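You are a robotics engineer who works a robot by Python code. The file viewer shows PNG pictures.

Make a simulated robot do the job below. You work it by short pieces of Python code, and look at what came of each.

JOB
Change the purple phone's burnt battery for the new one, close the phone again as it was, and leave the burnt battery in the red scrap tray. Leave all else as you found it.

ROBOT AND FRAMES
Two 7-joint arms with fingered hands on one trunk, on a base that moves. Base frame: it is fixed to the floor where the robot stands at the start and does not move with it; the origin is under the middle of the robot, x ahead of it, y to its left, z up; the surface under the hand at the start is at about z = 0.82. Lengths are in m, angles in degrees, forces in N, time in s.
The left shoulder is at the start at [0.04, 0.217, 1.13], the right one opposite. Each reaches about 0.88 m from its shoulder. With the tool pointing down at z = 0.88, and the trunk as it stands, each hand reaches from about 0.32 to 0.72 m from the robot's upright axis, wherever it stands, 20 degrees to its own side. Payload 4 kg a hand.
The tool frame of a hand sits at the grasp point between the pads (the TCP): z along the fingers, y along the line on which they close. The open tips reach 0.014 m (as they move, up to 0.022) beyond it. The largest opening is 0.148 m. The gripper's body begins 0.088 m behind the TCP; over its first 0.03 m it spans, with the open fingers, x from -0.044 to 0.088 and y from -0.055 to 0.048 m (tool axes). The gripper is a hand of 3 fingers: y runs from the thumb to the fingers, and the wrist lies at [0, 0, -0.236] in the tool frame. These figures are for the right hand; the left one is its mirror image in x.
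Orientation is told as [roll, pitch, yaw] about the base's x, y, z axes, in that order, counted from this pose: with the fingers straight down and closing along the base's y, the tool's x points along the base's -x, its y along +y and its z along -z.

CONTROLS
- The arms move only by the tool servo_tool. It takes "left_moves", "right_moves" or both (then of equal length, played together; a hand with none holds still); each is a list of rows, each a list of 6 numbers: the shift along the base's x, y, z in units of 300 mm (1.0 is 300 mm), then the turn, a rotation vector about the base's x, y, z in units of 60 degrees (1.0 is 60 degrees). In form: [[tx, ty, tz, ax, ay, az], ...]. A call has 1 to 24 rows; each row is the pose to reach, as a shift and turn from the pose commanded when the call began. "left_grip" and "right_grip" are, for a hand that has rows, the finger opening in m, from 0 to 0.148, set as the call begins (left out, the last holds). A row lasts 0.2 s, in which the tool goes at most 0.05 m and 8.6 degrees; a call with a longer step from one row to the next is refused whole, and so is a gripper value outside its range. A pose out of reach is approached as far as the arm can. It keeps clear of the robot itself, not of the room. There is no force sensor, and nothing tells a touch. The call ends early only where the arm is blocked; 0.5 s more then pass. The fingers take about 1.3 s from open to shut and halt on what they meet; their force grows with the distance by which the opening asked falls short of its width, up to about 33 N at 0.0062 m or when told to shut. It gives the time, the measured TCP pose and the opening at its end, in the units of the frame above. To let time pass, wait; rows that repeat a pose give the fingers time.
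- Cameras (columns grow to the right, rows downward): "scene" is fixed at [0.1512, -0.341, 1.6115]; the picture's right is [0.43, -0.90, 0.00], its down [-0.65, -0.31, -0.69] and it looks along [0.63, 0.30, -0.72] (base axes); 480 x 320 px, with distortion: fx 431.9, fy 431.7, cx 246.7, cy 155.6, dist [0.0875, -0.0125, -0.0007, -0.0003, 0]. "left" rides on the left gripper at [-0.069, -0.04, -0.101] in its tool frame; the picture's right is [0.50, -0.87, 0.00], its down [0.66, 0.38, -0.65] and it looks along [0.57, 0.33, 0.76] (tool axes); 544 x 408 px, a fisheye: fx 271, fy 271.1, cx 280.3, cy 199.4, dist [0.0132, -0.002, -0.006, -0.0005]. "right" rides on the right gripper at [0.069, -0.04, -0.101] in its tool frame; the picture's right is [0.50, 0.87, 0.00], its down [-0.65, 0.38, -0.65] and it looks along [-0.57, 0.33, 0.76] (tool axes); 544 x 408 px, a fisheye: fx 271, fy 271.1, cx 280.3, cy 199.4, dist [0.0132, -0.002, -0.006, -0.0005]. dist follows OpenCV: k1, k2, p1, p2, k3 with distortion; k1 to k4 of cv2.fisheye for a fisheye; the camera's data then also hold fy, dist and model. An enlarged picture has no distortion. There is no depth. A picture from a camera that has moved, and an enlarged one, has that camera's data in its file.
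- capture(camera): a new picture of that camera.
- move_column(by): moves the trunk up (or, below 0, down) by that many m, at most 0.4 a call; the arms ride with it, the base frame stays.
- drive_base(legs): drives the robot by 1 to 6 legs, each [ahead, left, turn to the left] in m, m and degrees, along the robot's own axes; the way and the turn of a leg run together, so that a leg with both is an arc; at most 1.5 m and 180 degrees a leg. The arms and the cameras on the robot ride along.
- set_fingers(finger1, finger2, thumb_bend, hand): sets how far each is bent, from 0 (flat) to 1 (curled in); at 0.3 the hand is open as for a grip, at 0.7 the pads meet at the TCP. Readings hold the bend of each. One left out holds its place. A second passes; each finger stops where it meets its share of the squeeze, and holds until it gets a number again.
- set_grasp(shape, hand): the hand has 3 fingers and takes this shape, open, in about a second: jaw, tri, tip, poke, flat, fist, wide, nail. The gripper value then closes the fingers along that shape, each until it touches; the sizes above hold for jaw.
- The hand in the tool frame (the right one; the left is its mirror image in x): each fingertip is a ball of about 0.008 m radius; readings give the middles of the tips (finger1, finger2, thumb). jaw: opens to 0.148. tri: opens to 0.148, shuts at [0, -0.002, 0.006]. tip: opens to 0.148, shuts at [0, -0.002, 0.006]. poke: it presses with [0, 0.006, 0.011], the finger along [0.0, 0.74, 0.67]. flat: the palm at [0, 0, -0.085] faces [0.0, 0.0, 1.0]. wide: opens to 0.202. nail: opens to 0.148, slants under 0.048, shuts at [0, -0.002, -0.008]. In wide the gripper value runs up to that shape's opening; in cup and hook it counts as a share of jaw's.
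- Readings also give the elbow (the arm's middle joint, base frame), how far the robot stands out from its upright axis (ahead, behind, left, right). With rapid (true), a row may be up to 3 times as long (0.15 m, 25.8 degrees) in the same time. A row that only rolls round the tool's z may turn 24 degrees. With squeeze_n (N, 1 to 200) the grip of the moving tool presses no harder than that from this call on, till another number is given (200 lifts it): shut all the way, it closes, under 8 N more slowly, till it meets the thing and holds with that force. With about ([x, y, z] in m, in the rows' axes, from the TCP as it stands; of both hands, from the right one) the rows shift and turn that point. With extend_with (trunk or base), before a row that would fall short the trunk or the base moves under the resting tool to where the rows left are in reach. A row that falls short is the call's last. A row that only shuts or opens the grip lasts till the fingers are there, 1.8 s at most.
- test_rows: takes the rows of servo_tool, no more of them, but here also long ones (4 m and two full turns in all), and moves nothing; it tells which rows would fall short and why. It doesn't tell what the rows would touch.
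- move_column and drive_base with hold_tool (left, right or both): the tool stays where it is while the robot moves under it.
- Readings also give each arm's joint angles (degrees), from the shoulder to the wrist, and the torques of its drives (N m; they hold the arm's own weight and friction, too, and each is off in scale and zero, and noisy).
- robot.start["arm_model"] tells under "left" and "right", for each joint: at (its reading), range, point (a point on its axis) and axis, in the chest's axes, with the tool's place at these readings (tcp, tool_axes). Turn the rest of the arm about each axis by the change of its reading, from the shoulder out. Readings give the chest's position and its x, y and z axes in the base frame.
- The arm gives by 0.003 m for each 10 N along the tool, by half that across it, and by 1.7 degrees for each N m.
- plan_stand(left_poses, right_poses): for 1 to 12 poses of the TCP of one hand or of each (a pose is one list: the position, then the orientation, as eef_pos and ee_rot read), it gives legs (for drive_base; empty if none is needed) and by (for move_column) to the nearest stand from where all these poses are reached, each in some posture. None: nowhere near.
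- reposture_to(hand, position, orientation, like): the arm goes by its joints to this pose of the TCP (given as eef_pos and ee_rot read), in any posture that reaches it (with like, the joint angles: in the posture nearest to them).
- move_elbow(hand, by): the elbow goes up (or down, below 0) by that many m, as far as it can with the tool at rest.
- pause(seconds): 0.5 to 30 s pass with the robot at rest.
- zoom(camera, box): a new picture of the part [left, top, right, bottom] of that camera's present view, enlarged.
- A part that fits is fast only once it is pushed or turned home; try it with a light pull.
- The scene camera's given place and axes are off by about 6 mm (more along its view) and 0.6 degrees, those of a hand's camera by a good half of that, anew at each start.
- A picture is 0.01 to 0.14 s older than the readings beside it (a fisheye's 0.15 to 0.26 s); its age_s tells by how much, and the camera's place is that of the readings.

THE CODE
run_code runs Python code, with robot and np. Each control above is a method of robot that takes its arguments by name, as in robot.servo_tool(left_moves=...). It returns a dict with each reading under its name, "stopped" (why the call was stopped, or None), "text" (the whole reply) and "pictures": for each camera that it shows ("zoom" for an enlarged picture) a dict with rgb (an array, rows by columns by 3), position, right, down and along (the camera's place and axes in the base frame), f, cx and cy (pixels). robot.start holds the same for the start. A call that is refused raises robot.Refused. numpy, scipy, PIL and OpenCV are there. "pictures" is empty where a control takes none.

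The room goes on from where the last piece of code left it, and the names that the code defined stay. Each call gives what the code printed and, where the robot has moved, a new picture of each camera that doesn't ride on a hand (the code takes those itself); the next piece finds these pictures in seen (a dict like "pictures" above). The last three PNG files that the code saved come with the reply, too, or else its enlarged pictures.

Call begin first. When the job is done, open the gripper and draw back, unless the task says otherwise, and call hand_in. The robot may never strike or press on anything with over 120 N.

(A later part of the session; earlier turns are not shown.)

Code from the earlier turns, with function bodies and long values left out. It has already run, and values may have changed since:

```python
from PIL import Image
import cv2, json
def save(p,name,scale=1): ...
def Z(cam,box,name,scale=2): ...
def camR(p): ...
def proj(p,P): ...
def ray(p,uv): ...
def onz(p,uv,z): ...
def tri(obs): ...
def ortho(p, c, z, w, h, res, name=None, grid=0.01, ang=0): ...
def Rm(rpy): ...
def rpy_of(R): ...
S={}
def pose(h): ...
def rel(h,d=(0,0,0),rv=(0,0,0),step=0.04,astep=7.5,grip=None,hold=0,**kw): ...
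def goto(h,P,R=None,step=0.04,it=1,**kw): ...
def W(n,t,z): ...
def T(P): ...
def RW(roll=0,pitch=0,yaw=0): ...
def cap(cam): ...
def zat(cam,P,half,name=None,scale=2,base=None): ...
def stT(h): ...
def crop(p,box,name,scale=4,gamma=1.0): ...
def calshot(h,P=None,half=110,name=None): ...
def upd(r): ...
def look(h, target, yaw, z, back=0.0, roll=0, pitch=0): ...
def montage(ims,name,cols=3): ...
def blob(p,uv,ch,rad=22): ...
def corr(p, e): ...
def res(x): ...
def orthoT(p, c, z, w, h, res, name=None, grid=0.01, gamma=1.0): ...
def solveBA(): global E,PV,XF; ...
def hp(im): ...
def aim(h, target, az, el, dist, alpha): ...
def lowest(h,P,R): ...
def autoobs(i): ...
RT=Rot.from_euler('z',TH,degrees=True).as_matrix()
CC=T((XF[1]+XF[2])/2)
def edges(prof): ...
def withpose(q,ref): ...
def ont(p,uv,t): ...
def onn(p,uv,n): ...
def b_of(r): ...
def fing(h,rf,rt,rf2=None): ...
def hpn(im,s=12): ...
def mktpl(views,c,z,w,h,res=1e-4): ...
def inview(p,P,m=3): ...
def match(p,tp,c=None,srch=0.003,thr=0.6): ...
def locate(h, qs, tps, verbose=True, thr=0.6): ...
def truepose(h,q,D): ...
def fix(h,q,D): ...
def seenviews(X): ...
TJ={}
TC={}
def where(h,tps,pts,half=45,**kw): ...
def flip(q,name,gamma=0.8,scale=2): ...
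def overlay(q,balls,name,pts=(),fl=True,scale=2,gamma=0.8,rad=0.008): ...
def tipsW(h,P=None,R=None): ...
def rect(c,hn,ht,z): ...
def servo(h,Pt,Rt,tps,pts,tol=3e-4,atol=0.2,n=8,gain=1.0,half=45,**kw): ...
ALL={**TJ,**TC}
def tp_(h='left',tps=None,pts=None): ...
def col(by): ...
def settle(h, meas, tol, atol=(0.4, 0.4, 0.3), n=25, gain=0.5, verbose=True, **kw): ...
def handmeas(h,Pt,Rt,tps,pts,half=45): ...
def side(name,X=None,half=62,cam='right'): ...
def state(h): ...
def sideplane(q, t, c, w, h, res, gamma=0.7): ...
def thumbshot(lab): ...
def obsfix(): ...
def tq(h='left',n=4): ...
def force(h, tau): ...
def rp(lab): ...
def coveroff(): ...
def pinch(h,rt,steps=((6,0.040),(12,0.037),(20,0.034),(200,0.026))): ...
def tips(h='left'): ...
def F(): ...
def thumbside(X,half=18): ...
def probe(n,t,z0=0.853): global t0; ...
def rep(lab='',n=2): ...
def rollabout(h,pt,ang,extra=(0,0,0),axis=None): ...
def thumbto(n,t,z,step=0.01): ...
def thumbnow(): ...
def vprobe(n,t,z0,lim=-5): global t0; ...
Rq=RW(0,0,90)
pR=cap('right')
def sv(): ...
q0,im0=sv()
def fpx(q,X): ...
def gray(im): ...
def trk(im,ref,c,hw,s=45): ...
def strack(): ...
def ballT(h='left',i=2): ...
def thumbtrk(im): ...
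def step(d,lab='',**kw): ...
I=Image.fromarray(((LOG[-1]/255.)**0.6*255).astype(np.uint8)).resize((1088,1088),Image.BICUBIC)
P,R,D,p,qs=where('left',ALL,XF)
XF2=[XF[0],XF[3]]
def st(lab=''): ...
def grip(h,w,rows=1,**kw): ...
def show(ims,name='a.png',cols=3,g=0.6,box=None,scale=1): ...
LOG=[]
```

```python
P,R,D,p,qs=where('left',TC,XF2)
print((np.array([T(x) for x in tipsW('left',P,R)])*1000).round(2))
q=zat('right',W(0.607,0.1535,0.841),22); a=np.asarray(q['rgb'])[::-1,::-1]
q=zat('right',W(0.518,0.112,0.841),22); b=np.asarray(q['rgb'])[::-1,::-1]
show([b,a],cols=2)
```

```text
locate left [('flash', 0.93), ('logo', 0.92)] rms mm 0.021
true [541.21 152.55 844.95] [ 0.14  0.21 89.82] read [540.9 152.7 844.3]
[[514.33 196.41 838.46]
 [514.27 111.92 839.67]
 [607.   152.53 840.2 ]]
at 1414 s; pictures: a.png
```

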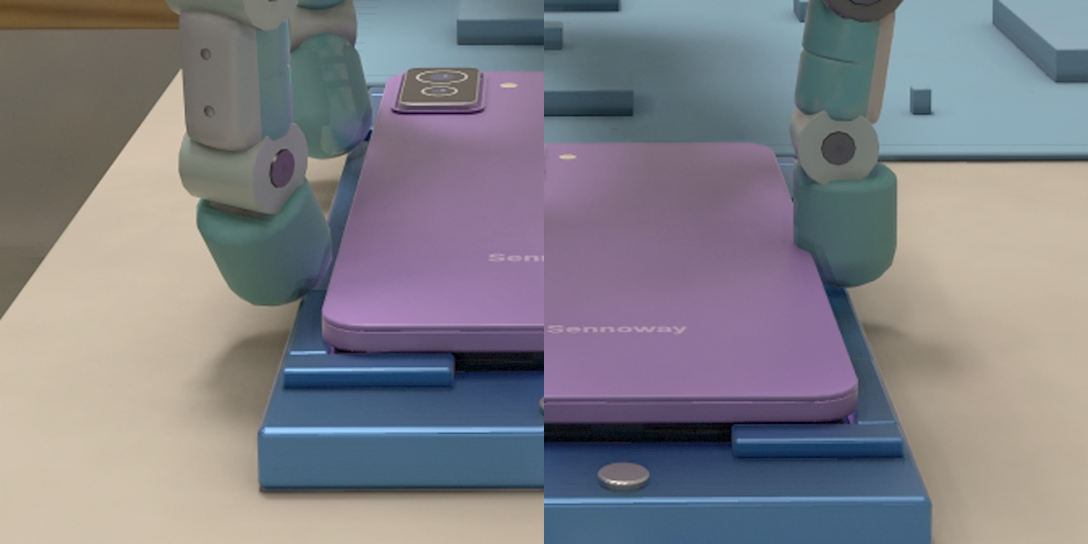

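```python
grip('left',0.148,squeeze_n=200)
goto('left',W(0.5450,0.1535,0.8442),Rq,step=0.003,hold=2)
ok,ex=settle('left',handmeas('left',W(0.5462,0.1535,0.8440),Rq,TC,XF2),np.array([0.0008,0.001,0.0003]),atol=(0.4,0.4,0.6),gain=0.4,n=12)
grip('left',0.116); upd(robot.pause(seconds=0.5))
t0=tq('left',3).mean(0)
def ballV(h='left',i=2):
    p=cap(h); qs=[zat(h,X,45,base=p) for X in XF2 if inview(p,X,8)]
    D=locate(h,qs,TC,verbose=False); P,R=truepose(h,p,D)
    return (np.array([T(x) for x in tipsW(h,P,R)])*1000)[i]
def step(d,lab='',n=2,**kw):
    if d is not None: rel('left',W(*np.array(d)/1000),**({'step':0.003,'hold':2}|kw))
    f=[F().round(1).tolist()]
    for i in range(n): upd(robot.pause(seconds=0.5)); f.append(F().round(1).tolist())
    im,o=strack()
    print(lab,d,'ball',ballV().round(1),'F',f,'near',o['nearC'],'far',o['farC'],'logo',o['logo'])
    LOG.append(im); return im
step(None)
for k in range(8):
    step((-0.8,0,0))
    if F()[0]<-4.2: break
show(LOG[-1:],cols=1,box=(0,60,544,360),scale=2)
```

```text
0 err [0.66 0.63 0.31] [ 0.08 -0.17 -0.22] 
1 err [0.07 0.7  0.25] [ 0.09 -0.15 -0.11] OK
 None ball [613.  154.5 838.2] F [[-0.2, 0.0, 0.4], [-0.2, 0.2, 0.9], [-0.3, 0.2, -0.3]] near [-1.1, -0.16] far [-1.59, -0.15] logo [-1.46, -0.06]
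 (-0.8, 0, 0) ball [611.6 155.  839.2] F [[-0.2, 0.3, 0.4], [0.1, 0.3, 0.2], [-0.2, -0.0, 1.0]] near [-1.1, -0.15] far [-1.58, -0.15] logo [-1.46, -0.06]
 (-0.8, 0, 0) ball [611.4 152.3 838.4] F [[-0.1, 0.2, -0.7], [-0.3, 0.2, 0.4], [-0.6, -0.1, -0.1]] near [-1.1, -0.16] far [-1.59, -0.16] logo [-1.46, -0.05]
 (-0.8, 0, 0) ball [610.5 153.6 838.9] F [[-0.5, 0.5, 1.2], [-0.1, 0.4, 0.9], [-0.1, -0.1, 0.2]] near [-1.15, -0.13] far [-1.6, -0.16] logo [-1.47, -0.07]
 (-0.8, 0, 0) ball [609.  153.2 838.3] F [[-0.4, 0.0, -0.3], [-0.7, 0.1, 0.5], [-0.3, -0.2, 1.2]] near [-1.15, -0.12] far [-1.58, -0.15] logo [-1.47, -0.06]
 (-0.8, 0, 0) ball [609.3 154.1 836.7] F [[-0.6, 0.1, -0.4], [-0.7, 0.2, 0.2], [-0.7, 0.2, 0.2]] near [-1.14, -0.12] far [-1.59, -0.15] logo [-1.48, -0.06]
 (-0.8, 0, 0) ball [607.5 154.9 837.5] F [[-1.4, 0.1, -0.4], [-1.5, 0.1, 0.5], [-2.2, 0.2, -1.2]] near [-1.28, -0.1] far [-1.56, -0.14] logo [-1.5, -0.11]
 (-0.8, 0, 0) ball [609.2 154.9 838. ] F [[-2.6, 0.0, -0.9], [-3.0, -0.3, -0.2], [-3.1, 0.1, -0.1]] near [-1.28, -0.1] far [-1.57, -0.13] logo [-1.5, -0.11]
 (-0.8, 0, 0) ball [608.3 155.5 837.2] F [[-3.8, 0.2, -0.7], [-4.5, 0.0, -1.2], [-4.6, 0.3, 0.5]] near [-1.32, -0.09] far [-1.54, -0.12] logo [-1.51, -0.11]
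at 1436 s; pictures: scene, a.png
```

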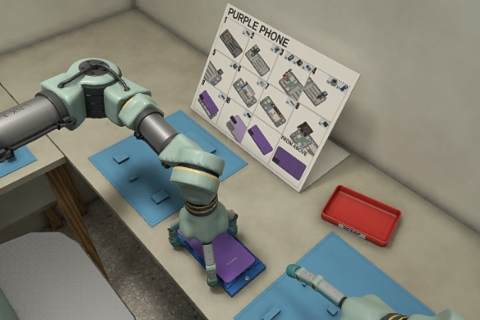

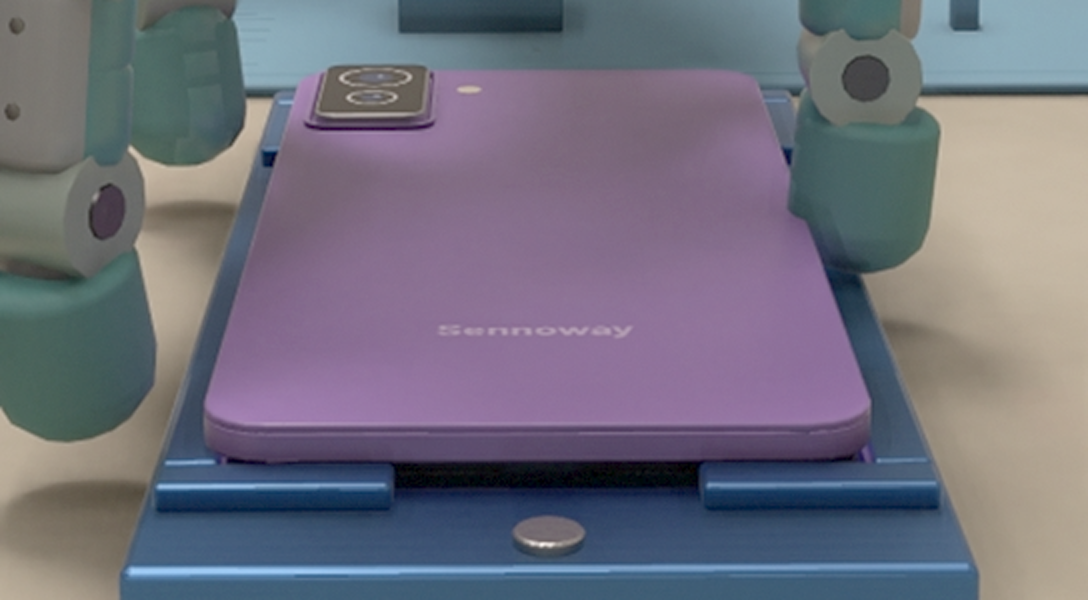

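```python
show([im0,LOG[-1]],'a.png',cols=1,g=0.4,box=(70,250,480,330),scale=3)
qq=[zat('right',W(n_,0.0725,0.834),14) for n_ in (0.531,0.5635,0.596)]
show([np.asarray(q['rgb'])[::-1,::-1] for q in qq],'b.png',cols=3,g=0.4,box=(0,130,544,420))
print([q['f'] for q in qq],q0['f'])
```

```text
[2029.4, 2029.4, 2029.4] 1417.0
at 1436 s; pictures: a.png, b.png
```

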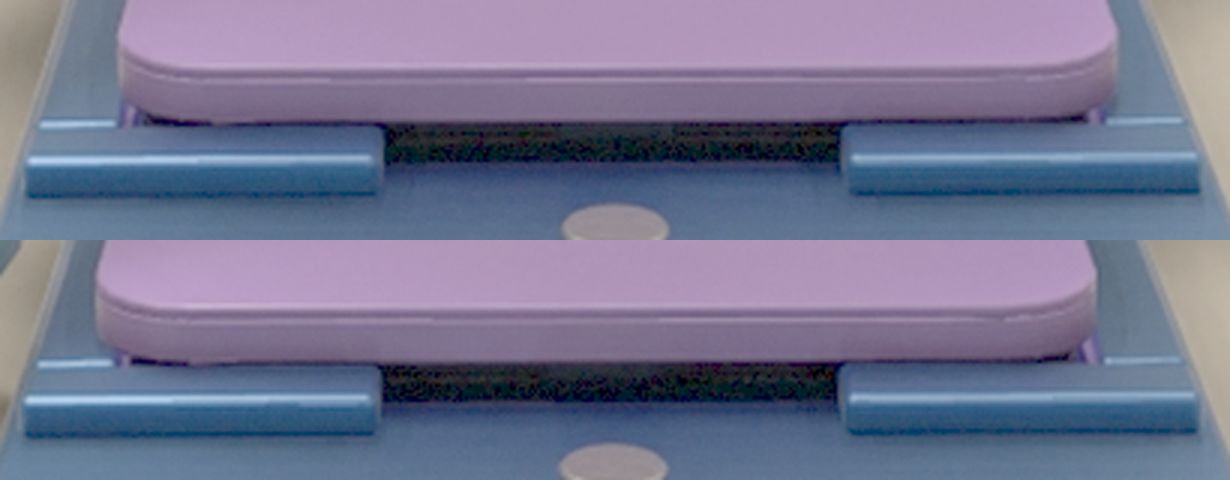

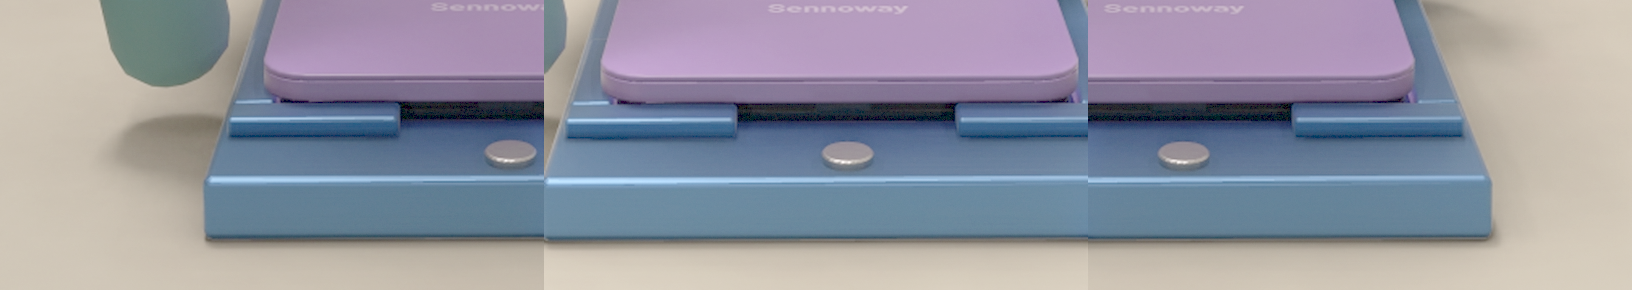

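```python
u,v=proj(pR,W(CC[0]+0.001,0.0725,0.836)); SB2=[float(u-33),float(v-33),float(u+33),float(v+33)]
def sv2(n=8):
    ims=[np.asarray(robot.zoom(camera='right',box=SB2)['pictures']['zoom']['rgb'])[::-1,::-1].astype(np.float32) for i in range(n)]
    return np.mean(ims,0)
import time
t_=time.time(); A0=sv2(); print(time.time()-t_)
def enh(A,box=(0,230,544,330),scale=3,g=0.45,gain=2.0):
    a=np.clip(A[box[1]:box[3],box[0]:box[2]]*gain/255.,0,1)**g*255
    return cv2.resize(a.astype(np.uint8),None,fx=scale,fy=scale,interpolation=cv2.INTER_CUBIC)
step((0,-3,0),n=4)
step((0,-3,0),n=4)
A1=sv2()
step((0,4,0),n=4)
step((0,4,0),n=4)
A2=sv2()
montage([enh(A0),enh(A1),enh(A2)],'a.png',1)
```

```text
7.938667297363281
 (0, -3, 0) ball [607.6 152.  837.9] F [[-4.9, -2.1, -0.0], [-4.9, -2.2, -0.9], [-4.9, -2.0, -1.0], [-4.9, -2.0, -0.6], [-4.4, -1.7, -1.1]] near [-1.37, -0.11] far [-1.55, -0.14] logo [-1.5, -0.12]
 (0, -3, 0) ball [608.2 150.3 838.1] F [[-4.3, -2.8, -0.7], [-4.3, -2.9, -1.4], [-4.4, -2.8, 0.2], [-4.2, -2.8, -0.4], [-4.5, -2.8, -0.3]] near [-1.27, -0.18] far [-1.62, -0.17] logo [-1.48, -0.09]
 (0, 4, 0) ball [607.8 152.2 837.9] F [[-5.2, -0.3, 1.1], [-4.5, -0.5, -0.5], [-4.6, -0.0, 0.9], [-4.4, -0.2, -0.0], [-5.3, -0.3, 0.8]] near [-1.33, -0.14] far [-1.55, -0.13] logo [-1.5, -0.1]
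 (0, 4, 0) ball [608.5 155.3 838.4] F [[-4.7, 2.0, 0.7], [-4.6, 2.6, 0.6], [-4.4, 2.3, 0.3], [-4.4, 2.5, -0.4], [-4.8, 2.6, 0.6]] near [-1.28, -0.03] far [-1.55, -0.01] logo [-1.5, -0.03]
at 1448 s; pictures: scene, a.png
```

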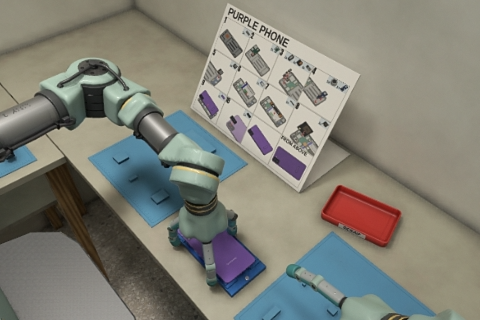

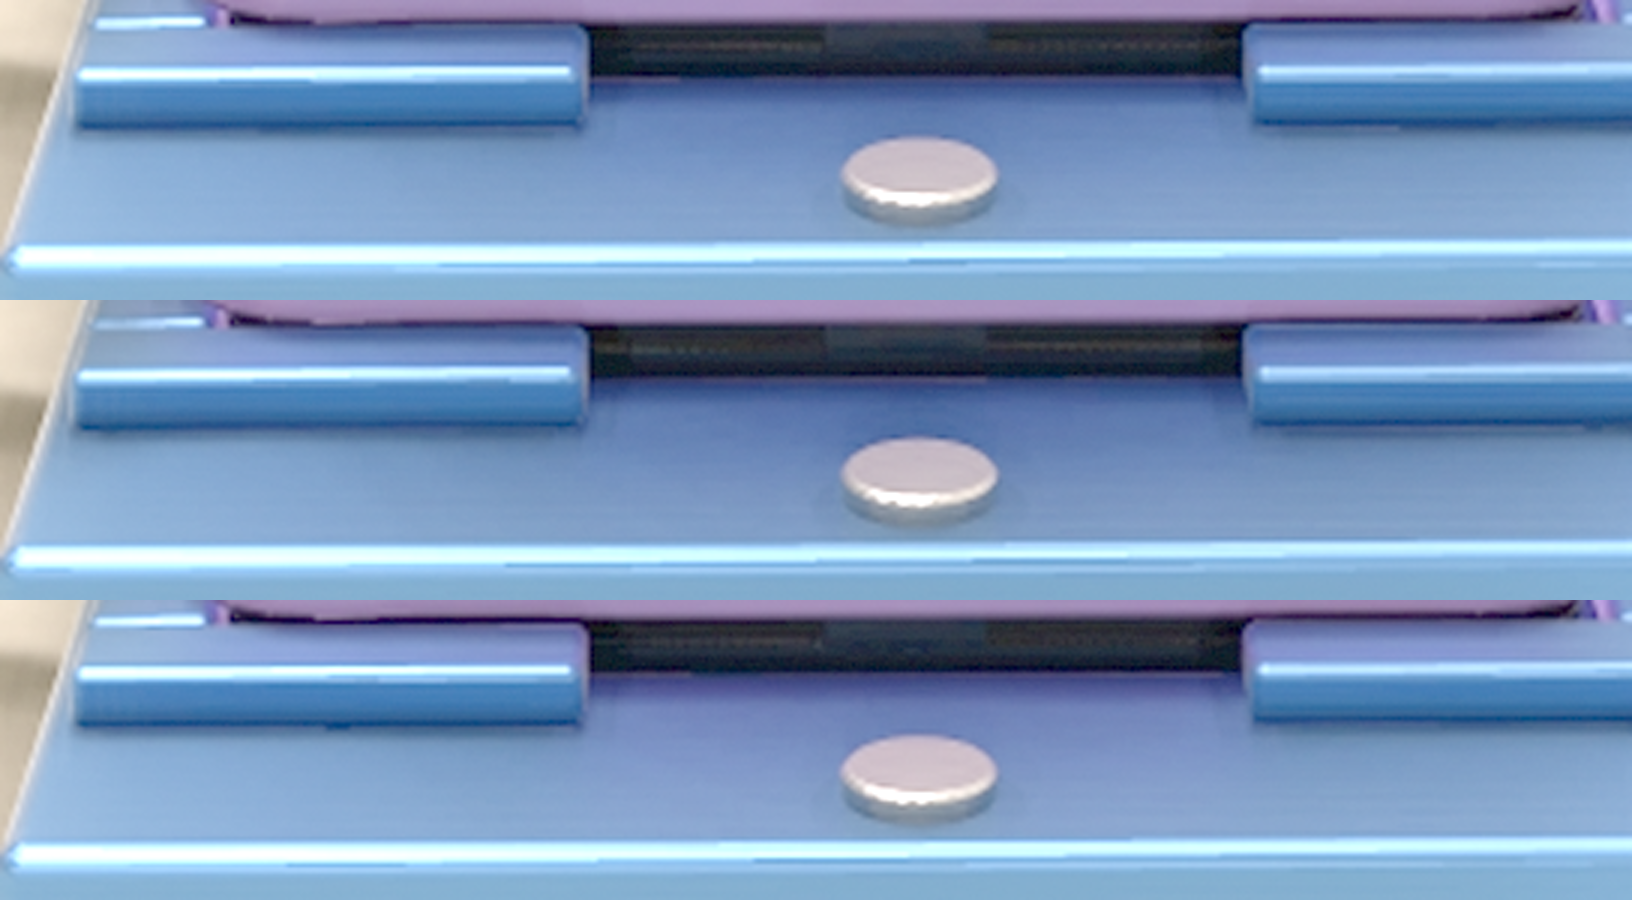

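```python
step((0,-3,0),n=1)
for k in range(4):
    step((0,0,0.9),n=2)
A3=sv2(4)
show(LOG[-1:],cols=1,box=(0,60,544,360),scale=2)
montage([enh(A3,box=(0,170,544,300))],'b.png',1)
```

```text
(0, -3, 0) ball [608.7 152.6 839.6] F [[-4.0, 0.7, 0.3], [-3.8, 0.5, -0.6]] near [-1.28, -0.03] far [-1.61, -0.05] logo [-1.53, -0.02]
 (0, 0, 0.9) ball [608.8 152.6 838.7] F [[-4.1, -0.1, 1.0], [-4.4, 0.0, 0.8], [-4.2, 0.2, 0.3]] near [-1.27, -0.09] far [-1.63, -0.08] logo [-1.52, -0.04]
 (0, 0, 0.9) ball [609.9 152.  840.1] F [[-4.5, -0.2, 2.3], [-4.0, -0.2, 0.3], [-4.3, -0.2, 0.1]] near [-1.34, -0.06] far [-1.7, 0.73] logo [-1.59, 0.37]
 (0, 0, 0.9) ball [610.  152.  840.1] F [[-4.4, -0.1, -0.0], [-4.2, 0.1, 0.7], [-4.5, -0.1, 0.9]] near [-1.36, -0.07] far [-1.69, 0.88] logo [-1.62, 0.45]
 (0, 0, 0.9) ball [606.9 152.6 839.6] F [[-4.1, -0.3, 1.6], [-4.0, 0.1, 0.6], [-4.3, -0.5, -0.1]] near [-1.42, -0.05] far [-1.84, 2.12] logo [-1.74, 1.1, 0.89]
at 1456 s; pictures: scene, a.png, b.png
```

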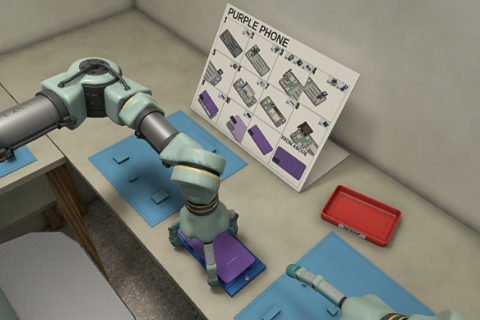

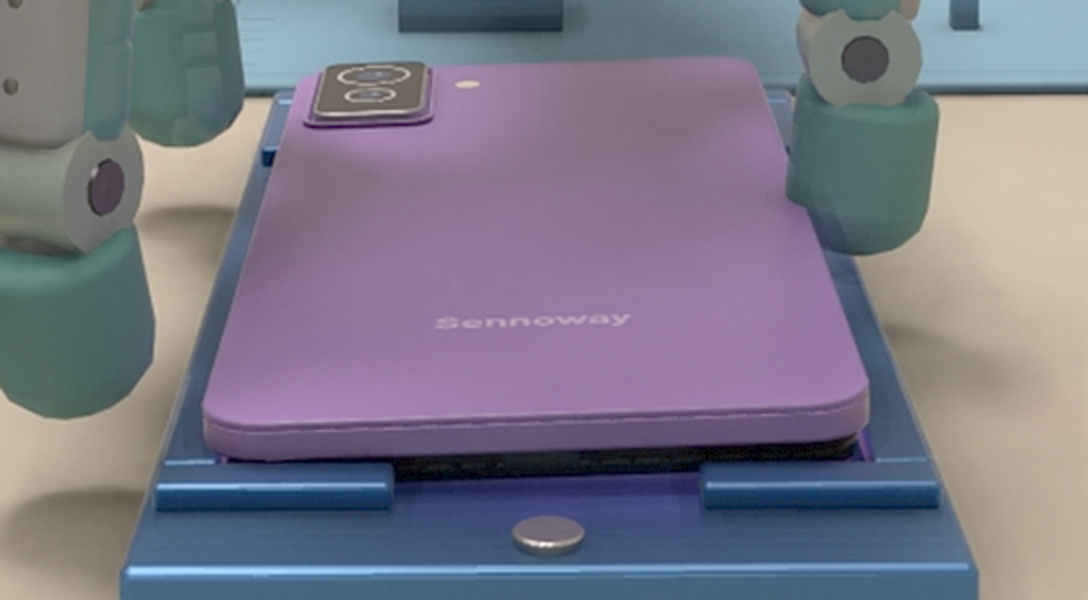

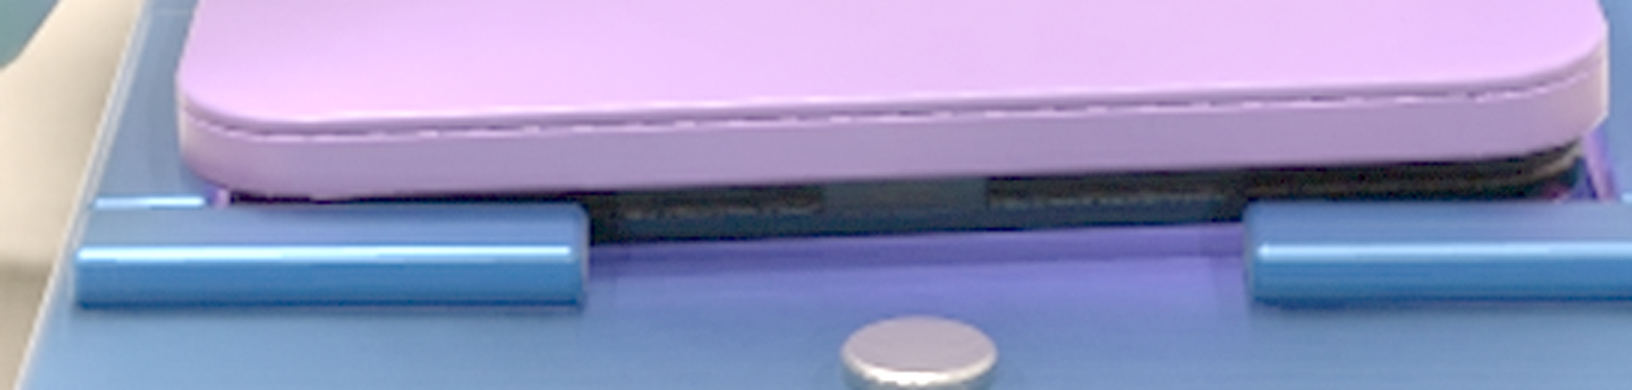

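```python
As=[]
for k in range(6):
    step((0.6,0,0),n=1)
    As.append(sv2(2))
    if strack()[1]['farC'][1]<0.2: break
montage([enh(A,box=(0,170,544,280),scale=2) for A in As],'a.png',1)
```

```text
(0.6, 0, 0) ball [607.2 153.  840.1] F [[-3.8, -0.0, 1.4], [-3.8, 0.1, 0.8]] near [-1.38, -0.05] far [-1.8, 1.95] logo [-1.73, 1.0]
 (0.6, 0, 0) ball [607.2 153.  840.9] F [[-3.8, 0.2, 1.6], [-3.7, 0.2, 0.3]] near [-1.41, -0.02] far [-1.89, 2.52] logo [-1.79, 1.33, 0.86]
 (0.6, 0, 0) ball [609.7 153.8 840.1] F [[-3.1, 0.3, 1.0], [-3.0, 0.4, 0.9]] near [-1.4, -0.01] far [-1.88, 2.33] logo [-1.77, 1.22, 0.89]
 (0.6, 0, 0) ball [609.3 153.1 841.9] F [[-1.8, 0.8, 0.1], [-2.0, 0.5, 0.2]] near [-1.26, -0.07] far [-1.63, -0.08] logo [-1.51, -0.04]
at 1461 s; pictures: scene, a.png
```

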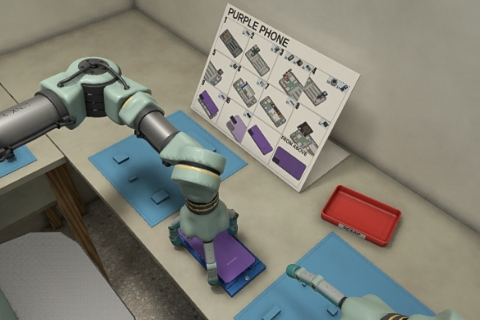

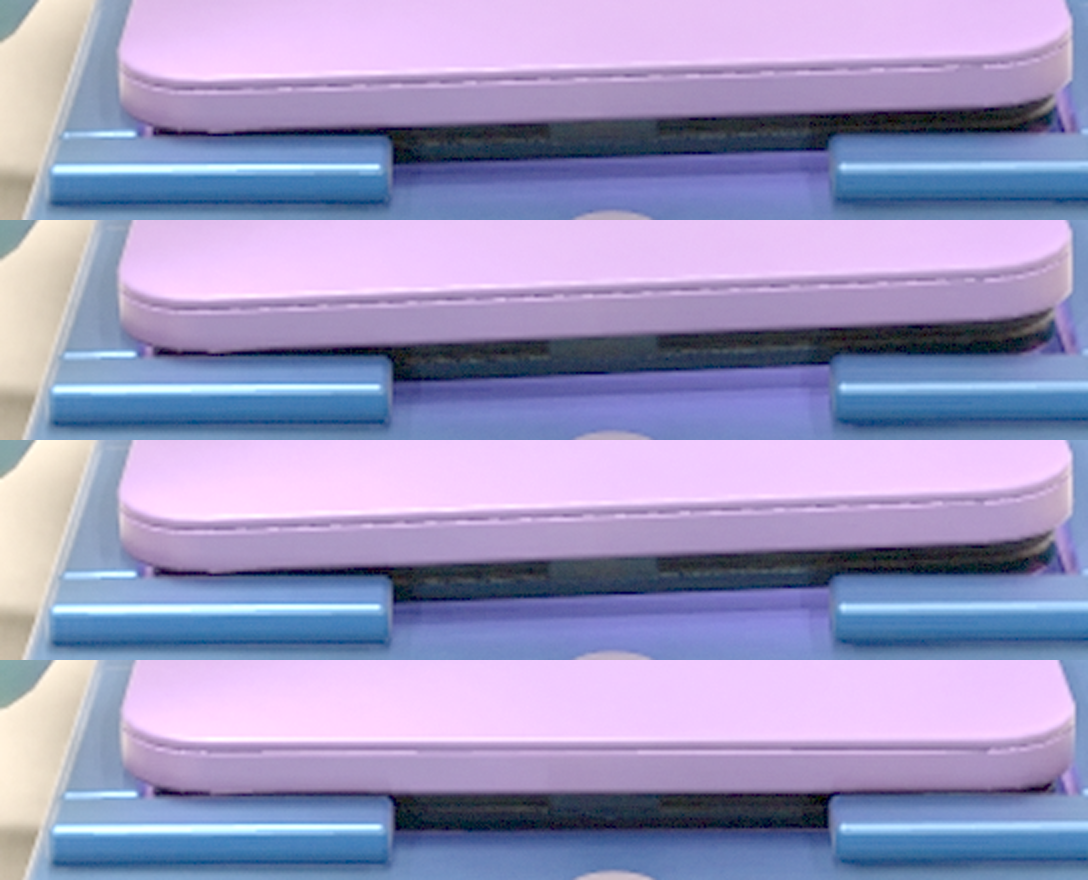

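```python
rel('left',W(0.004,0,0.001),step=0.003,hold=1)
rel('left',(0,0,0.035),step=0.012,grip=0.124)
Rq=RW(-9,0,0)
def pinchP(n,t,z,R,r=0.052): return W(n,t,z)-R@np.array([0,r/2,0.006])
Pq=pinchP(0.5633,0.152,0.8382,Rq)
goto('left',Pq+np.array([0,0,0.03]),Rq,hold=2)
goto('left',Pq+np.array([0,0,0.004]),Rq,step=0.008,hold=2); upd(robot.pause(seconds=0.5))
P,R,o=coveroff(); print((T(P)*1000).round(2),rpy_of(RT.T@R).round(2),o,(T(Pq)*1000).round(2))
print((np.array([T(x) for x in tipsW('left',P,R)])*1000).round(2))
P,R,D,p,qs=where('left',TJ,XF)
save(p,'b.png',2)
LOG=[]; st(); show(LOG[-1:],cols=1,box=(0,0,544,360),scale=2)
```

```text
[563.9  129.93 852.12] [-8.52  0.   -0.33] {'flash': array([-0.96, -0.36]), 'logo': array([-1.01, -0.29])} [563.3  127.26 848.19]
[[623.49 163.05 840.63]
 [504.4  163.75 841.35]
 [563.81  61.04 855.96]]
locate left [('SR', 0.79)] rms mm 0.008
true [563.93 129.93 852.11] [-8.52  0.   -0.33] read [563.9 128.4 852.4]
 t 1468.3 tcp [563.9 128.4 852.4] tips [[-59.4, 34.8, 6.4], [59.7, 34.7, 5.7], [-0.3, -68.7, 6.4]] r [68.8 69.1 68.7] w 0.122 F [-0.1 -0.4  0.4] 
      {'nearC': [-1.52, 0.2], 'farC': [-1.52, -0.02], 'lens': [-1.25, 0.0], 'logo': [11.59, -7.65, 0.23]}
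at 1468 s; pictures: scene, b.png, a.png
```

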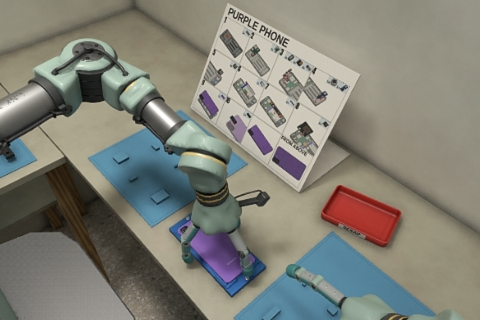

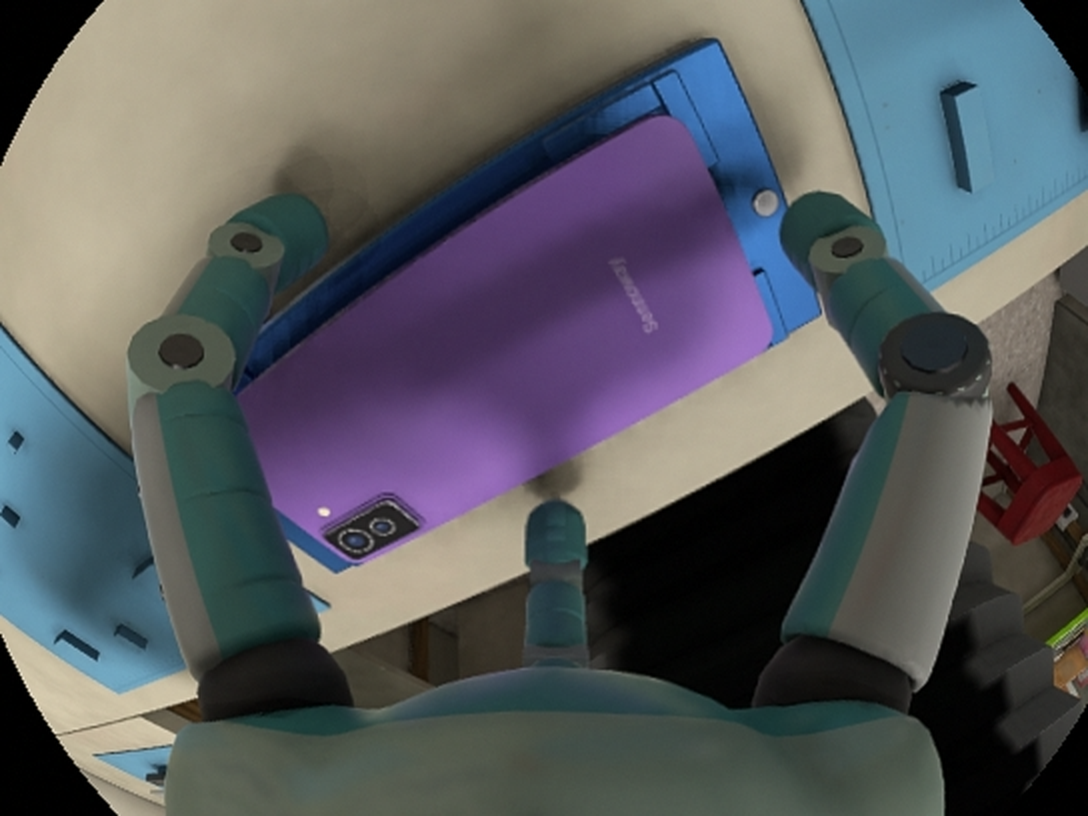

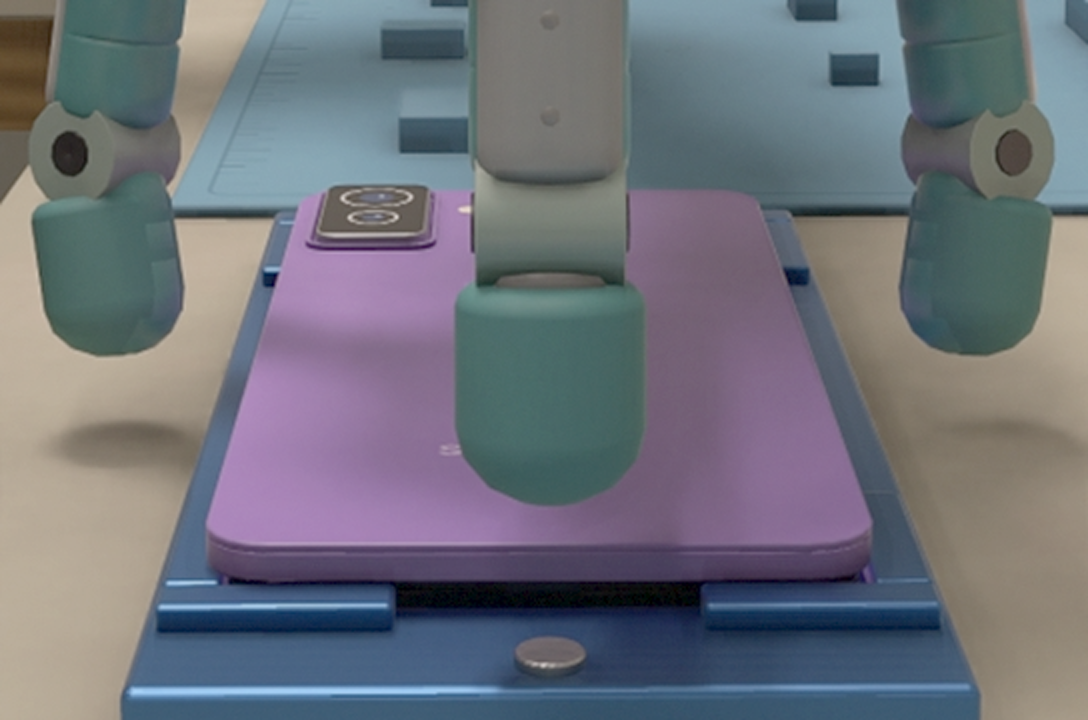

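```python
def shifted(tps,dn,dt,dz=0):
    return {k:dict(v,c=v['c']+np.array([dn,dt,dz])/1000) for k,v in tps.items()}
TP=dict(TJ,**shifted(TC,-1.1,-0.3))
ok,ex=settle('left',handmeas('left',Pq,Rq,TP,XF),np.array([0.0005,0.001,0.0003]),atol=(0.4,0.3,0.5),gain=0.4,n=25)
t0=tq('left',3).mean(0)
def st(lab='',TPs=None):
    im,o=strack(); LOG.append(im)
    tt=np.array(S['left_fingertips'])*1000
    p=cap('left'); qs=[zat('left',X,45,base=p) for X in XF if inview(p,X,8)]
    D=locate('left',qs,TPs or TP,verbose=False); P,R=truepose('left',p,D)
    print(lab,'t',S['time'],'tips',tt.round(1).tolist(),'w',S['left_grip_width'],'F',F().round(1),'\n   W',(np.array([T(x) for x in tipsW('left',P,R)])*1000).round(1).tolist(),{k:v for k,v in o.items() if k!='logo'})
    return im
LOG=[]
st('open')
grip('left',0.104,squeeze_n=6); st('104')
grip('left',0.098); st('98')
grip('left',0.094); st('94')
grip('left',0.090); st('90')
show(LOG[-4:],cols=2,box=(0,60,544,360))
```

```text
0 err [-0.63 -2.68 -4.03] [-0.52  0.    0.31] 
24 err [-0.24 -0.87  1.76] [-0.24  0.08  0.03] 
open t 1499.8 tips [[-59.4, 34.8, 6.4], [59.7, 34.7, 5.7], [-0.3, -68.7, 6.4]] w 0.122 F [-0.1  0.2  0.3] 
   W [[623.2, 161.5, 834.9], [504.1, 161.6, 835.5], [564.0, 59.3, 850.6]] {'nearC': [-1.54, 0.2], 'farC': [-1.48, -0.02], 'lens': [-1.24, -0.0]}
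104 t 1501.3 tips [[-51.9, 29.5, 5.3], [52.1, 30.7, 6.0], [0.5, -59.5, 6.1]] w 0.1038 F [ 0.5 -0.2 -0.7] 
   W [[615.8, 156.5, 837.2], [511.8, 157.6, 836.2], [563.3, 68.4, 849.9]] {'nearC': [-1.43, 0.16], 'farC': [-1.62, -0.07], 'lens': [-1.27, -0.08]}
98 t 1502.5 tips [[-50.3, 29.0, 6.0], [49.3, 27.9, 5.4], [0.1, -56.8, 5.7]] w 0.0971 F [-0.4 -0.5 -2.2] 
   W [[613.2, 155.4, 836.7], [513.6, 154.5, 837.3], [562.8, 70.7, 849.9]] {'nearC': [-1.0, 0.16], 'farC': [-1.09, -0.05], 'lens': [-1.11, 0.04]}
94 t 1503.3 tips [[-46.9, 27.0, 5.7], [48.0, 28.1, 6.8], [0.3, -55.7, 5.9]] w 0.0931 F [ 0.8  0.  -1.5] 
   W [[609.9, 154.0, 838.3], [515.0, 154.7, 837.1], [562.9, 72.1, 850.5]] {'nearC': [-1.02, 0.16], 'farC': [-1.05, -0.06], 'lens': [-1.07, 0.05]}
90 t 1504.2 tips [[-46.9, 27.0, 5.7], [47.9, 26.8, 5.9], [0.7, -53.2, 5.8]] w 0.0913 F [ 0.7 -1.7 -2. ] 
   W [[611.7, 154.7, 839.6], [516.9, 154.2, 839.4], [564.3, 75.2, 851.4]] {'nearC': [-0.93, 0.14], 'farC': [-1.03, -0.05], 'lens': [-0.99, 0.21]}
at 1504 s; pictures: scene, a.png
```

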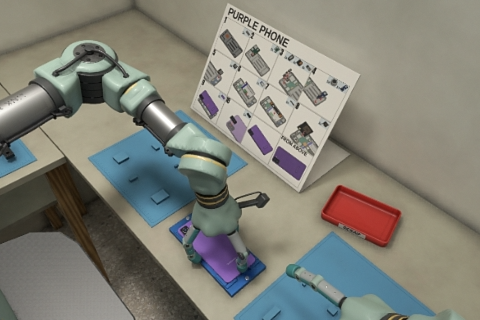

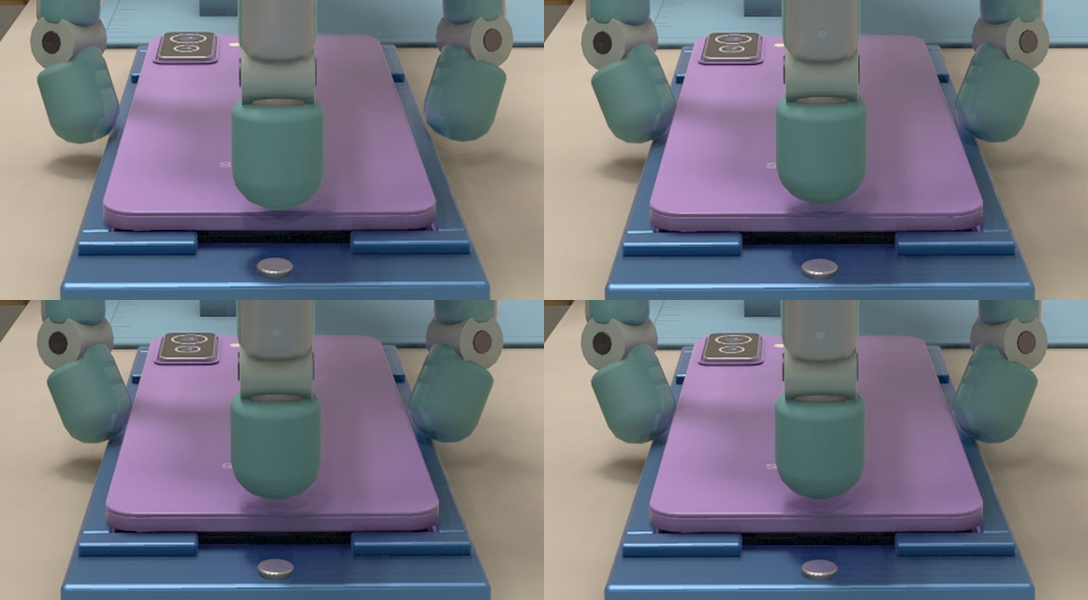

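```python
LOG=[]
for k in range(4):
    rel('left',(0,0,0.0012),step=0.003,hold=2); st('up%d'%k)
show(LOG[-4:],cols=2,box=(0,60,544,360))
```

```text
up0 t 1505.5 tips [[-46.9, 27.0, 5.7], [47.9, 26.8, 5.9], [0.7, -53.2, 5.8]] w 0.0916 F [ 1.5 -0.3  1.6] 
   W [[611.6, 153.1, 839.9], [516.8, 152.7, 839.5], [564.2, 73.8, 851.9]] {'nearC': [-1.02, 0.16], 'farC': [-1.03, -0.06], 'lens': [-1.03, 0.02]}
up1 t 1506.8 tips [[-46.9, 27.0, 5.7], [47.9, 26.8, 5.9], [0.7, -53.2, 5.8]] w 0.0919 F [ 1.6 -0.8  2.6] 
   W [[610.2, 153.4, 838.6], [515.4, 152.9, 838.2], [562.8, 74.0, 850.8]] {'nearC': [-0.81, 0.12], 'farC': [-0.81, -0.05], 'lens': [-0.94, 0.01]}
up2 t 1508.2 tips [[-42.9, 25.0, 5.9], [41.7, 25.4, 5.3], [0.7, -53.2, 5.8]] w 0.0854 F [ 2.  -1.3 -6.1] 
   W [[606.0, 151.8, 843.3], [521.4, 151.4, 843.5], [563.1, 74.0, 854.7]] {'nearC': [0.15, -0.03], 'farC': [0.26, -0.24], 'lens': [0.31, -0.19]}
up3 t 1509.5 tips [[-44.9, 25.9, 5.3], [46.2, 26.6, 5.7], [0.7, -53.2, 5.8]] w 0.0901 F [ 0.8 -0.5 -2.2] 
   W [[608.1, 150.7, 844.9], [517.0, 150.8, 844.1], [562.9, 72.2, 856.2]] {'nearC': [0.06, 0.09], 'farC': [-0.01, -0.07], 'lens': [0.19, -0.0]}
at 1509 s; pictures: scene, a.png
```

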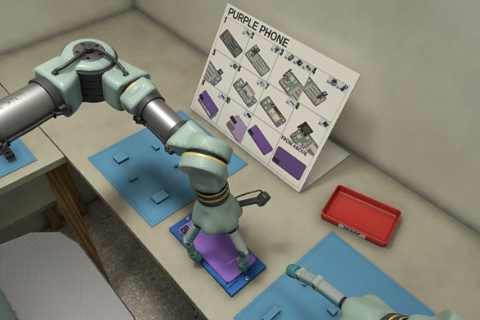

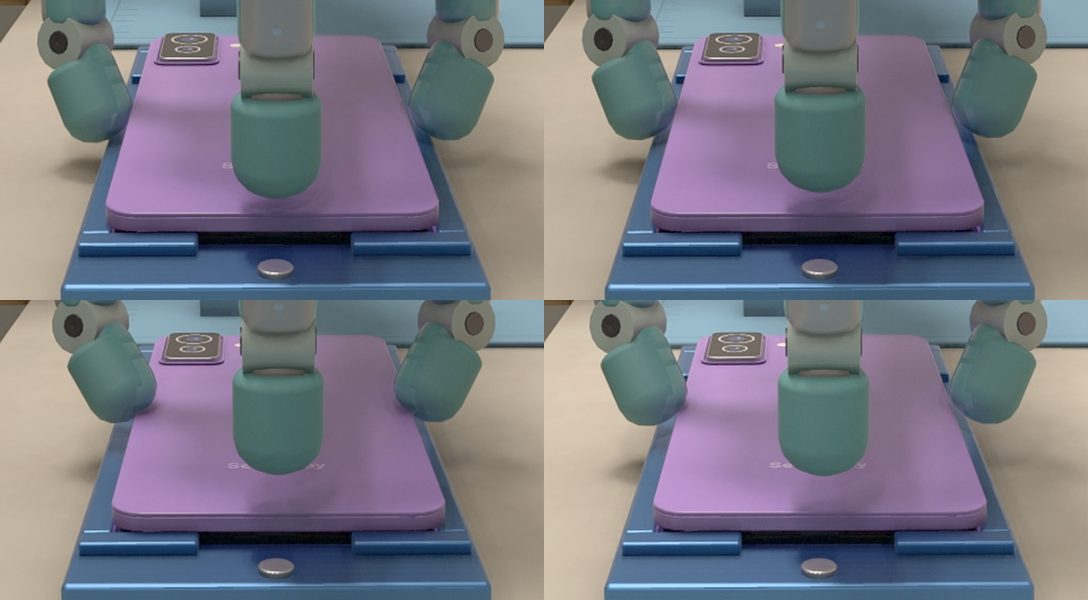

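```python
rel('left',(0,0,0.008),step=0.003,hold=1,grip=0.100,squeeze_n=8)
grip('left',0.0885)
TP=dict(TJ,**shifted(TC,0.35,-0.3))
Pq=pinchP(0.5638,0.152,0.8393,Rq)
ok,ex=settle('left',handmeas('left',Pq+np.array([0,0,0.008]),Rq,TP,XF),np.array([0.0005,0.0015,0.0012]),atol=(0.5,0.3,0.5),gain=0.4,n=12)
t0=tq('left',3).mean(0)
LOG=[]
st('start')
for k in range(9):
    rel('left',(0,0,-0.0012),step=0.003,hold=2); st('dn%d'%k)
    if F()[2]<-6.5: break
show(LOG[-4:],cols=2,box=(0,60,544,360))
```

```text
0 err [-1.84  1.96 -1.82] [-0.03  0.21 -0.08] 
11 err [0.76 0.49 0.78] [-0.01 -0.44 -0.07] 
start t 1526.7 tips [[-44.4, 25.4, 6.8], [44.4, 25.9, 5.8], [-0.2, -50.8, 6.4]] w 0.0881 F [-0.   0.  -0.1] 
   W [[607.5, 151.0, 845.2], [518.7, 151.6, 846.8], [563.5, 75.8, 857.9]] {'nearC': [0.04, 0.12], 'farC': [0.01, -0.07], 'lens': [0.16, 0.04]}
dn0 t 1527.4 tips [[-44.4, 25.4, 6.8], [44.4, 25.9, 5.8], [-0.2, -50.8, 6.4]] w 0.0881 F [ 0.1 -0.1 -1.7] 
   W [[607.6, 152.0, 845.9], [518.8, 152.7, 847.4], [563.5, 76.8, 858.4]] {'nearC': [0.04, 0.11], 'farC': [-0.01, -0.07], 'lens': [0.15, 0.03]}
dn1 t 1528.1 tips [[-44.4, 25.4, 6.8], [44.4, 25.9, 5.8], [-0.2, -50.8, 6.4]] w 0.0881 F [ 0.2 -0.5 -1.7] 
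   W [[607.4, 150.5, 844.0], [518.6, 151.1, 845.6], [563.4, 75.2, 856.5]] {'nearC': [0.04, 0.11], 'farC': [-0.01, -0.07], 'lens': [0.15, 0.04]}
dn2 t 1528.8 tips [[-44.4, 25.4, 6.8], [44.4, 25.9, 5.8], [-0.2, -50.8, 6.4]] w 0.0881 F [-0.3 -0.3 -0.9] 
   W [[607.4, 150.4, 843.3], [518.6, 151.0, 844.8], [563.4, 75.1, 855.7]] {'nearC': [0.05, 0.11], 'farC': [-0.02, -0.07], 'lens': [0.16, 0.04]}
dn3 t 1529.5 tips [[-45.7, 25.8, 5.3], [44.4, 25.9, 5.8], [-0.2, -50.8, 6.4]] w 0.0882 F [-0.4 -0.3 -1.6] 
   W [[608.6, 152.7, 844.7], [518.5, 152.7, 844.8], [563.2, 76.8, 855.8]] {'nearC': [0.05, 0.11], 'farC': [-0.03, -0.07], 'lens': [0.16, 0.04]}
dn4 t 1530.2 tips [[-45.7, 25.8, 5.3], [44.4, 25.9, 5.8], [-0.2, -50.8, 6.4]] w 0.0884 F [-1.1 -0.2 -1.5] 
   W [[607.7, 151.7, 842.4], [517.6, 151.6, 842.4], [562.3, 75.7, 853.3]] {'nearC': [0.05, 0.11], 'farC': [-0.03, -0.09], 'lens': [0.15, 0.04]}
dn5 t 1531.0 tips [[-45.7, 25.8, 5.3], [44.4, 25.9, 5.8], [-0.2, -50.8, 6.4]] w 0.0885 F [-1.4  0.1 -2.7] 
   W [[607.5, 153.6, 844.4], [517.4, 153.6, 844.0], [562.0, 77.7, 855.0]] {'nearC': [0.04, 0.11], 'farC': [-0.08, -0.09], 'lens': [0.1, 0.03]}
dn6 t 1531.9 tips [[-45.7, 25.8, 5.3], [44.4, 25.9, 5.8], [-0.2, -50.8, 6.4]] w 0.0893 F [-1.3 -0.3 -3. ] 
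   W [[609.2, 151.9, 840.3], [519.1, 151.7, 840.0], [563.9, 76.0, 851.3]] {'nearC': [-0.04, 0.09], 'farC': [-0.15, -0.09], 'lens': [0.04, 0.04]}
dn7 t 1532.8 tips [[-45.7, 25.8, 5.3], [45.4, 26.5, 5.2], [-0.2, -50.8, 6.4]] w 0.0882 F [-2.  -0.  -3.9] 
   W [[609.9, 151.6, 839.5], [518.8, 152.5, 839.7], [564.4, 75.8, 850.4]] {'nearC': [-0.27, 0.1], 'farC': [-0.39, -0.07], 'lens': [-0.34, 0.03]}
dn8 t 1533.7 tips [[-44.5, 25.2, 6.1], [46.0, 26.6, 6.3], [-0.2, -50.8, 6.4]] w 0.0889 F [-1.8 -0.8 -5.6] 
   W [[608.6, 150.5, 838.5], [518.1, 152.1, 838.4], [564.1, 75.4, 849.7]] {'nearC': [-0.39, 0.14], 'farC': [-0.5, -0.04], 'lens': [-0.48, 0.1]}
at 1534 s; pictures: scene, a.png
```

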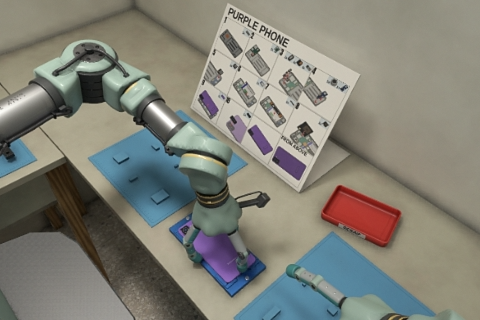

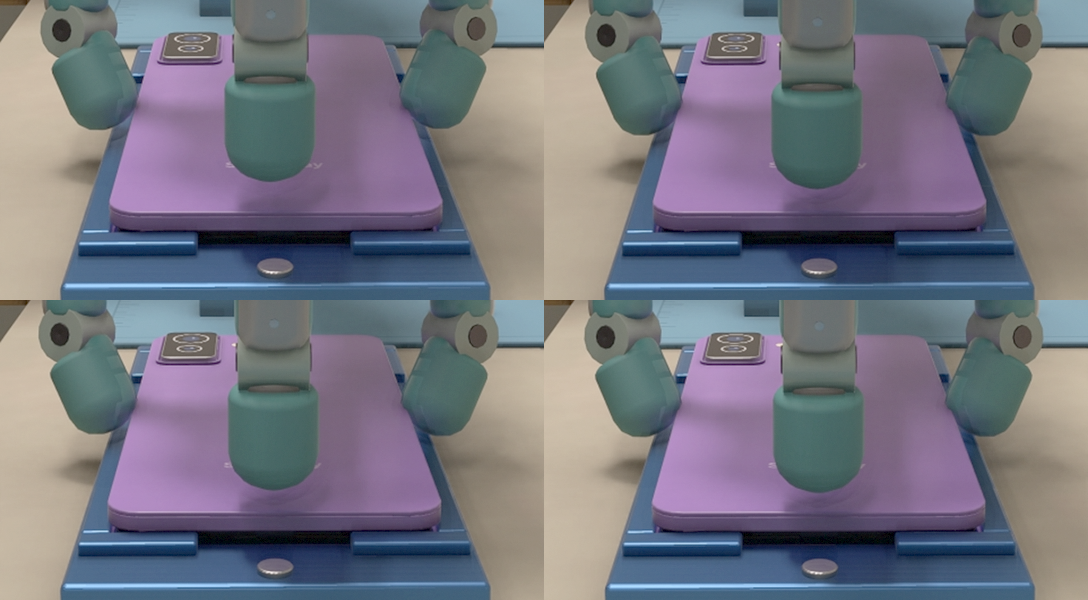

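```python
LOG=[]
rel('left',(0,0,-0.0012),step=0.003,hold=2); st('dn')
for k in range(7):
    rel('left',(0,0,0.0012),step=0.003,hold=2); st('up%d'%k)
show([LOG[0],LOG[3],LOG[5],LOG[7]],cols=2,box=(0,60,544,360))
```

```text
dn t 1535.0 tips [[-44.5, 25.2, 6.1], [45.8, 26.6, 6.0], [-0.2, -50.8, 6.4]] w 0.0881 F [-0.9 -2.4 -9.5] 
   W [[608.2, 150.4, 838.2], [517.9, 152.2, 838.3], [563.6, 75.4, 849.3]] {'nearC': [-0.49, 0.13], 'farC': [-0.53, -0.05], 'lens': [-0.56, 0.08]}
up0 t 1535.7 tips [[-45.9, 26.4, 5.3], [46.0, 27.2, 6.0], [-0.2, -50.8, 6.4]] w 0.0889 F [-0.8 -3.3 -8.8] 
   W [[610.2, 152.9, 839.4], [518.3, 153.7, 839.0], [564.4, 76.4, 849.8]] {'nearC': [-0.51, 0.14], 'farC': [-0.54, -0.07], 'lens': [-0.61, 0.08]}
up1 t 1536.4 tips [[-45.6, 27.8, 5.8], [44.0, 26.0, 5.8], [-0.2, -50.8, 6.4]] w 0.0885 F [-1.5 -2.1 -5.1] 
   W [[609.0, 152.5, 840.7], [519.4, 151.0, 841.2], [563.5, 74.8, 852.1]] {'nearC': [-0.42, 0.11], 'farC': [-0.58, -0.08], 'lens': [-0.43, 0.05]}
up2 t 1537.1 tips [[-45.1, 26.1, 6.3], [44.0, 26.0, 5.8], [-0.2, -50.8, 6.4]] w 0.0884 F [-1.4 -2.  -4.4] 
   W [[608.5, 150.7, 840.7], [519.4, 151.0, 841.4], [563.4, 74.9, 852.4]] {'nearC': [-0.45, 0.11], 'farC': [-0.62, -0.06], 'lens': [-0.55, 0.05]}
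up3 t 1537.8 tips [[-45.1, 26.1, 6.3], [44.0, 26.0, 5.8], [-0.2, -50.8, 6.4]] w 0.0885 F [-1.2 -2.2 -3.1] 
   W [[607.2, 151.0, 842.1], [518.1, 151.0, 843.1], [562.4, 75.0, 853.9]] {'nearC': [-0.42, 0.08], 'farC': [-0.58, -0.06], 'lens': [-0.52, 0.05]}
up4 t 1538.5 tips [[-45.1, 26.1, 6.3], [44.0, 26.0, 5.8], [-0.2, -50.8, 6.4]] w 0.0884 F [-1.2 -0.6 -0.4] 
   W [[608.3, 151.6, 842.2], [519.2, 151.9, 843.3], [563.2, 75.7, 854.2]] {'nearC': [-0.68, 0.1], 'farC': [-0.89, -0.08], 'lens': [-0.62, 0.03]}
up5 t 1539.2 tips [[-43.3, 25.0, 5.6], [44.0, 26.0, 5.8], [-0.2, -50.8, 6.4]] w 0.0871 F [-0.7  0.  -0.3] 
   W [[606.7, 151.4, 842.7], [519.4, 152.6, 842.8], [563.5, 76.5, 853.9]] {'nearC': [-0.73, 0.1], 'farC': [-0.93, -0.08], 'lens': [-0.72, 0.03]}
up6 t 1540.3 tips [[-44.8, 26.0, 5.7], [44.0, 26.0, 5.8], [-0.2, -50.8, 6.4]] w 0.088 F [-0.3 -0.1 -2. ] 
   W [[608.9, 151.5, 843.0], [520.1, 151.8, 843.4], [564.1, 75.7, 854.6]] {'nearC': [-0.74, 0.09], 'farC': [-0.92, -0.07], 'lens': [-0.73, 0.02]}
at 1540 s; pictures: scene, a.png
```

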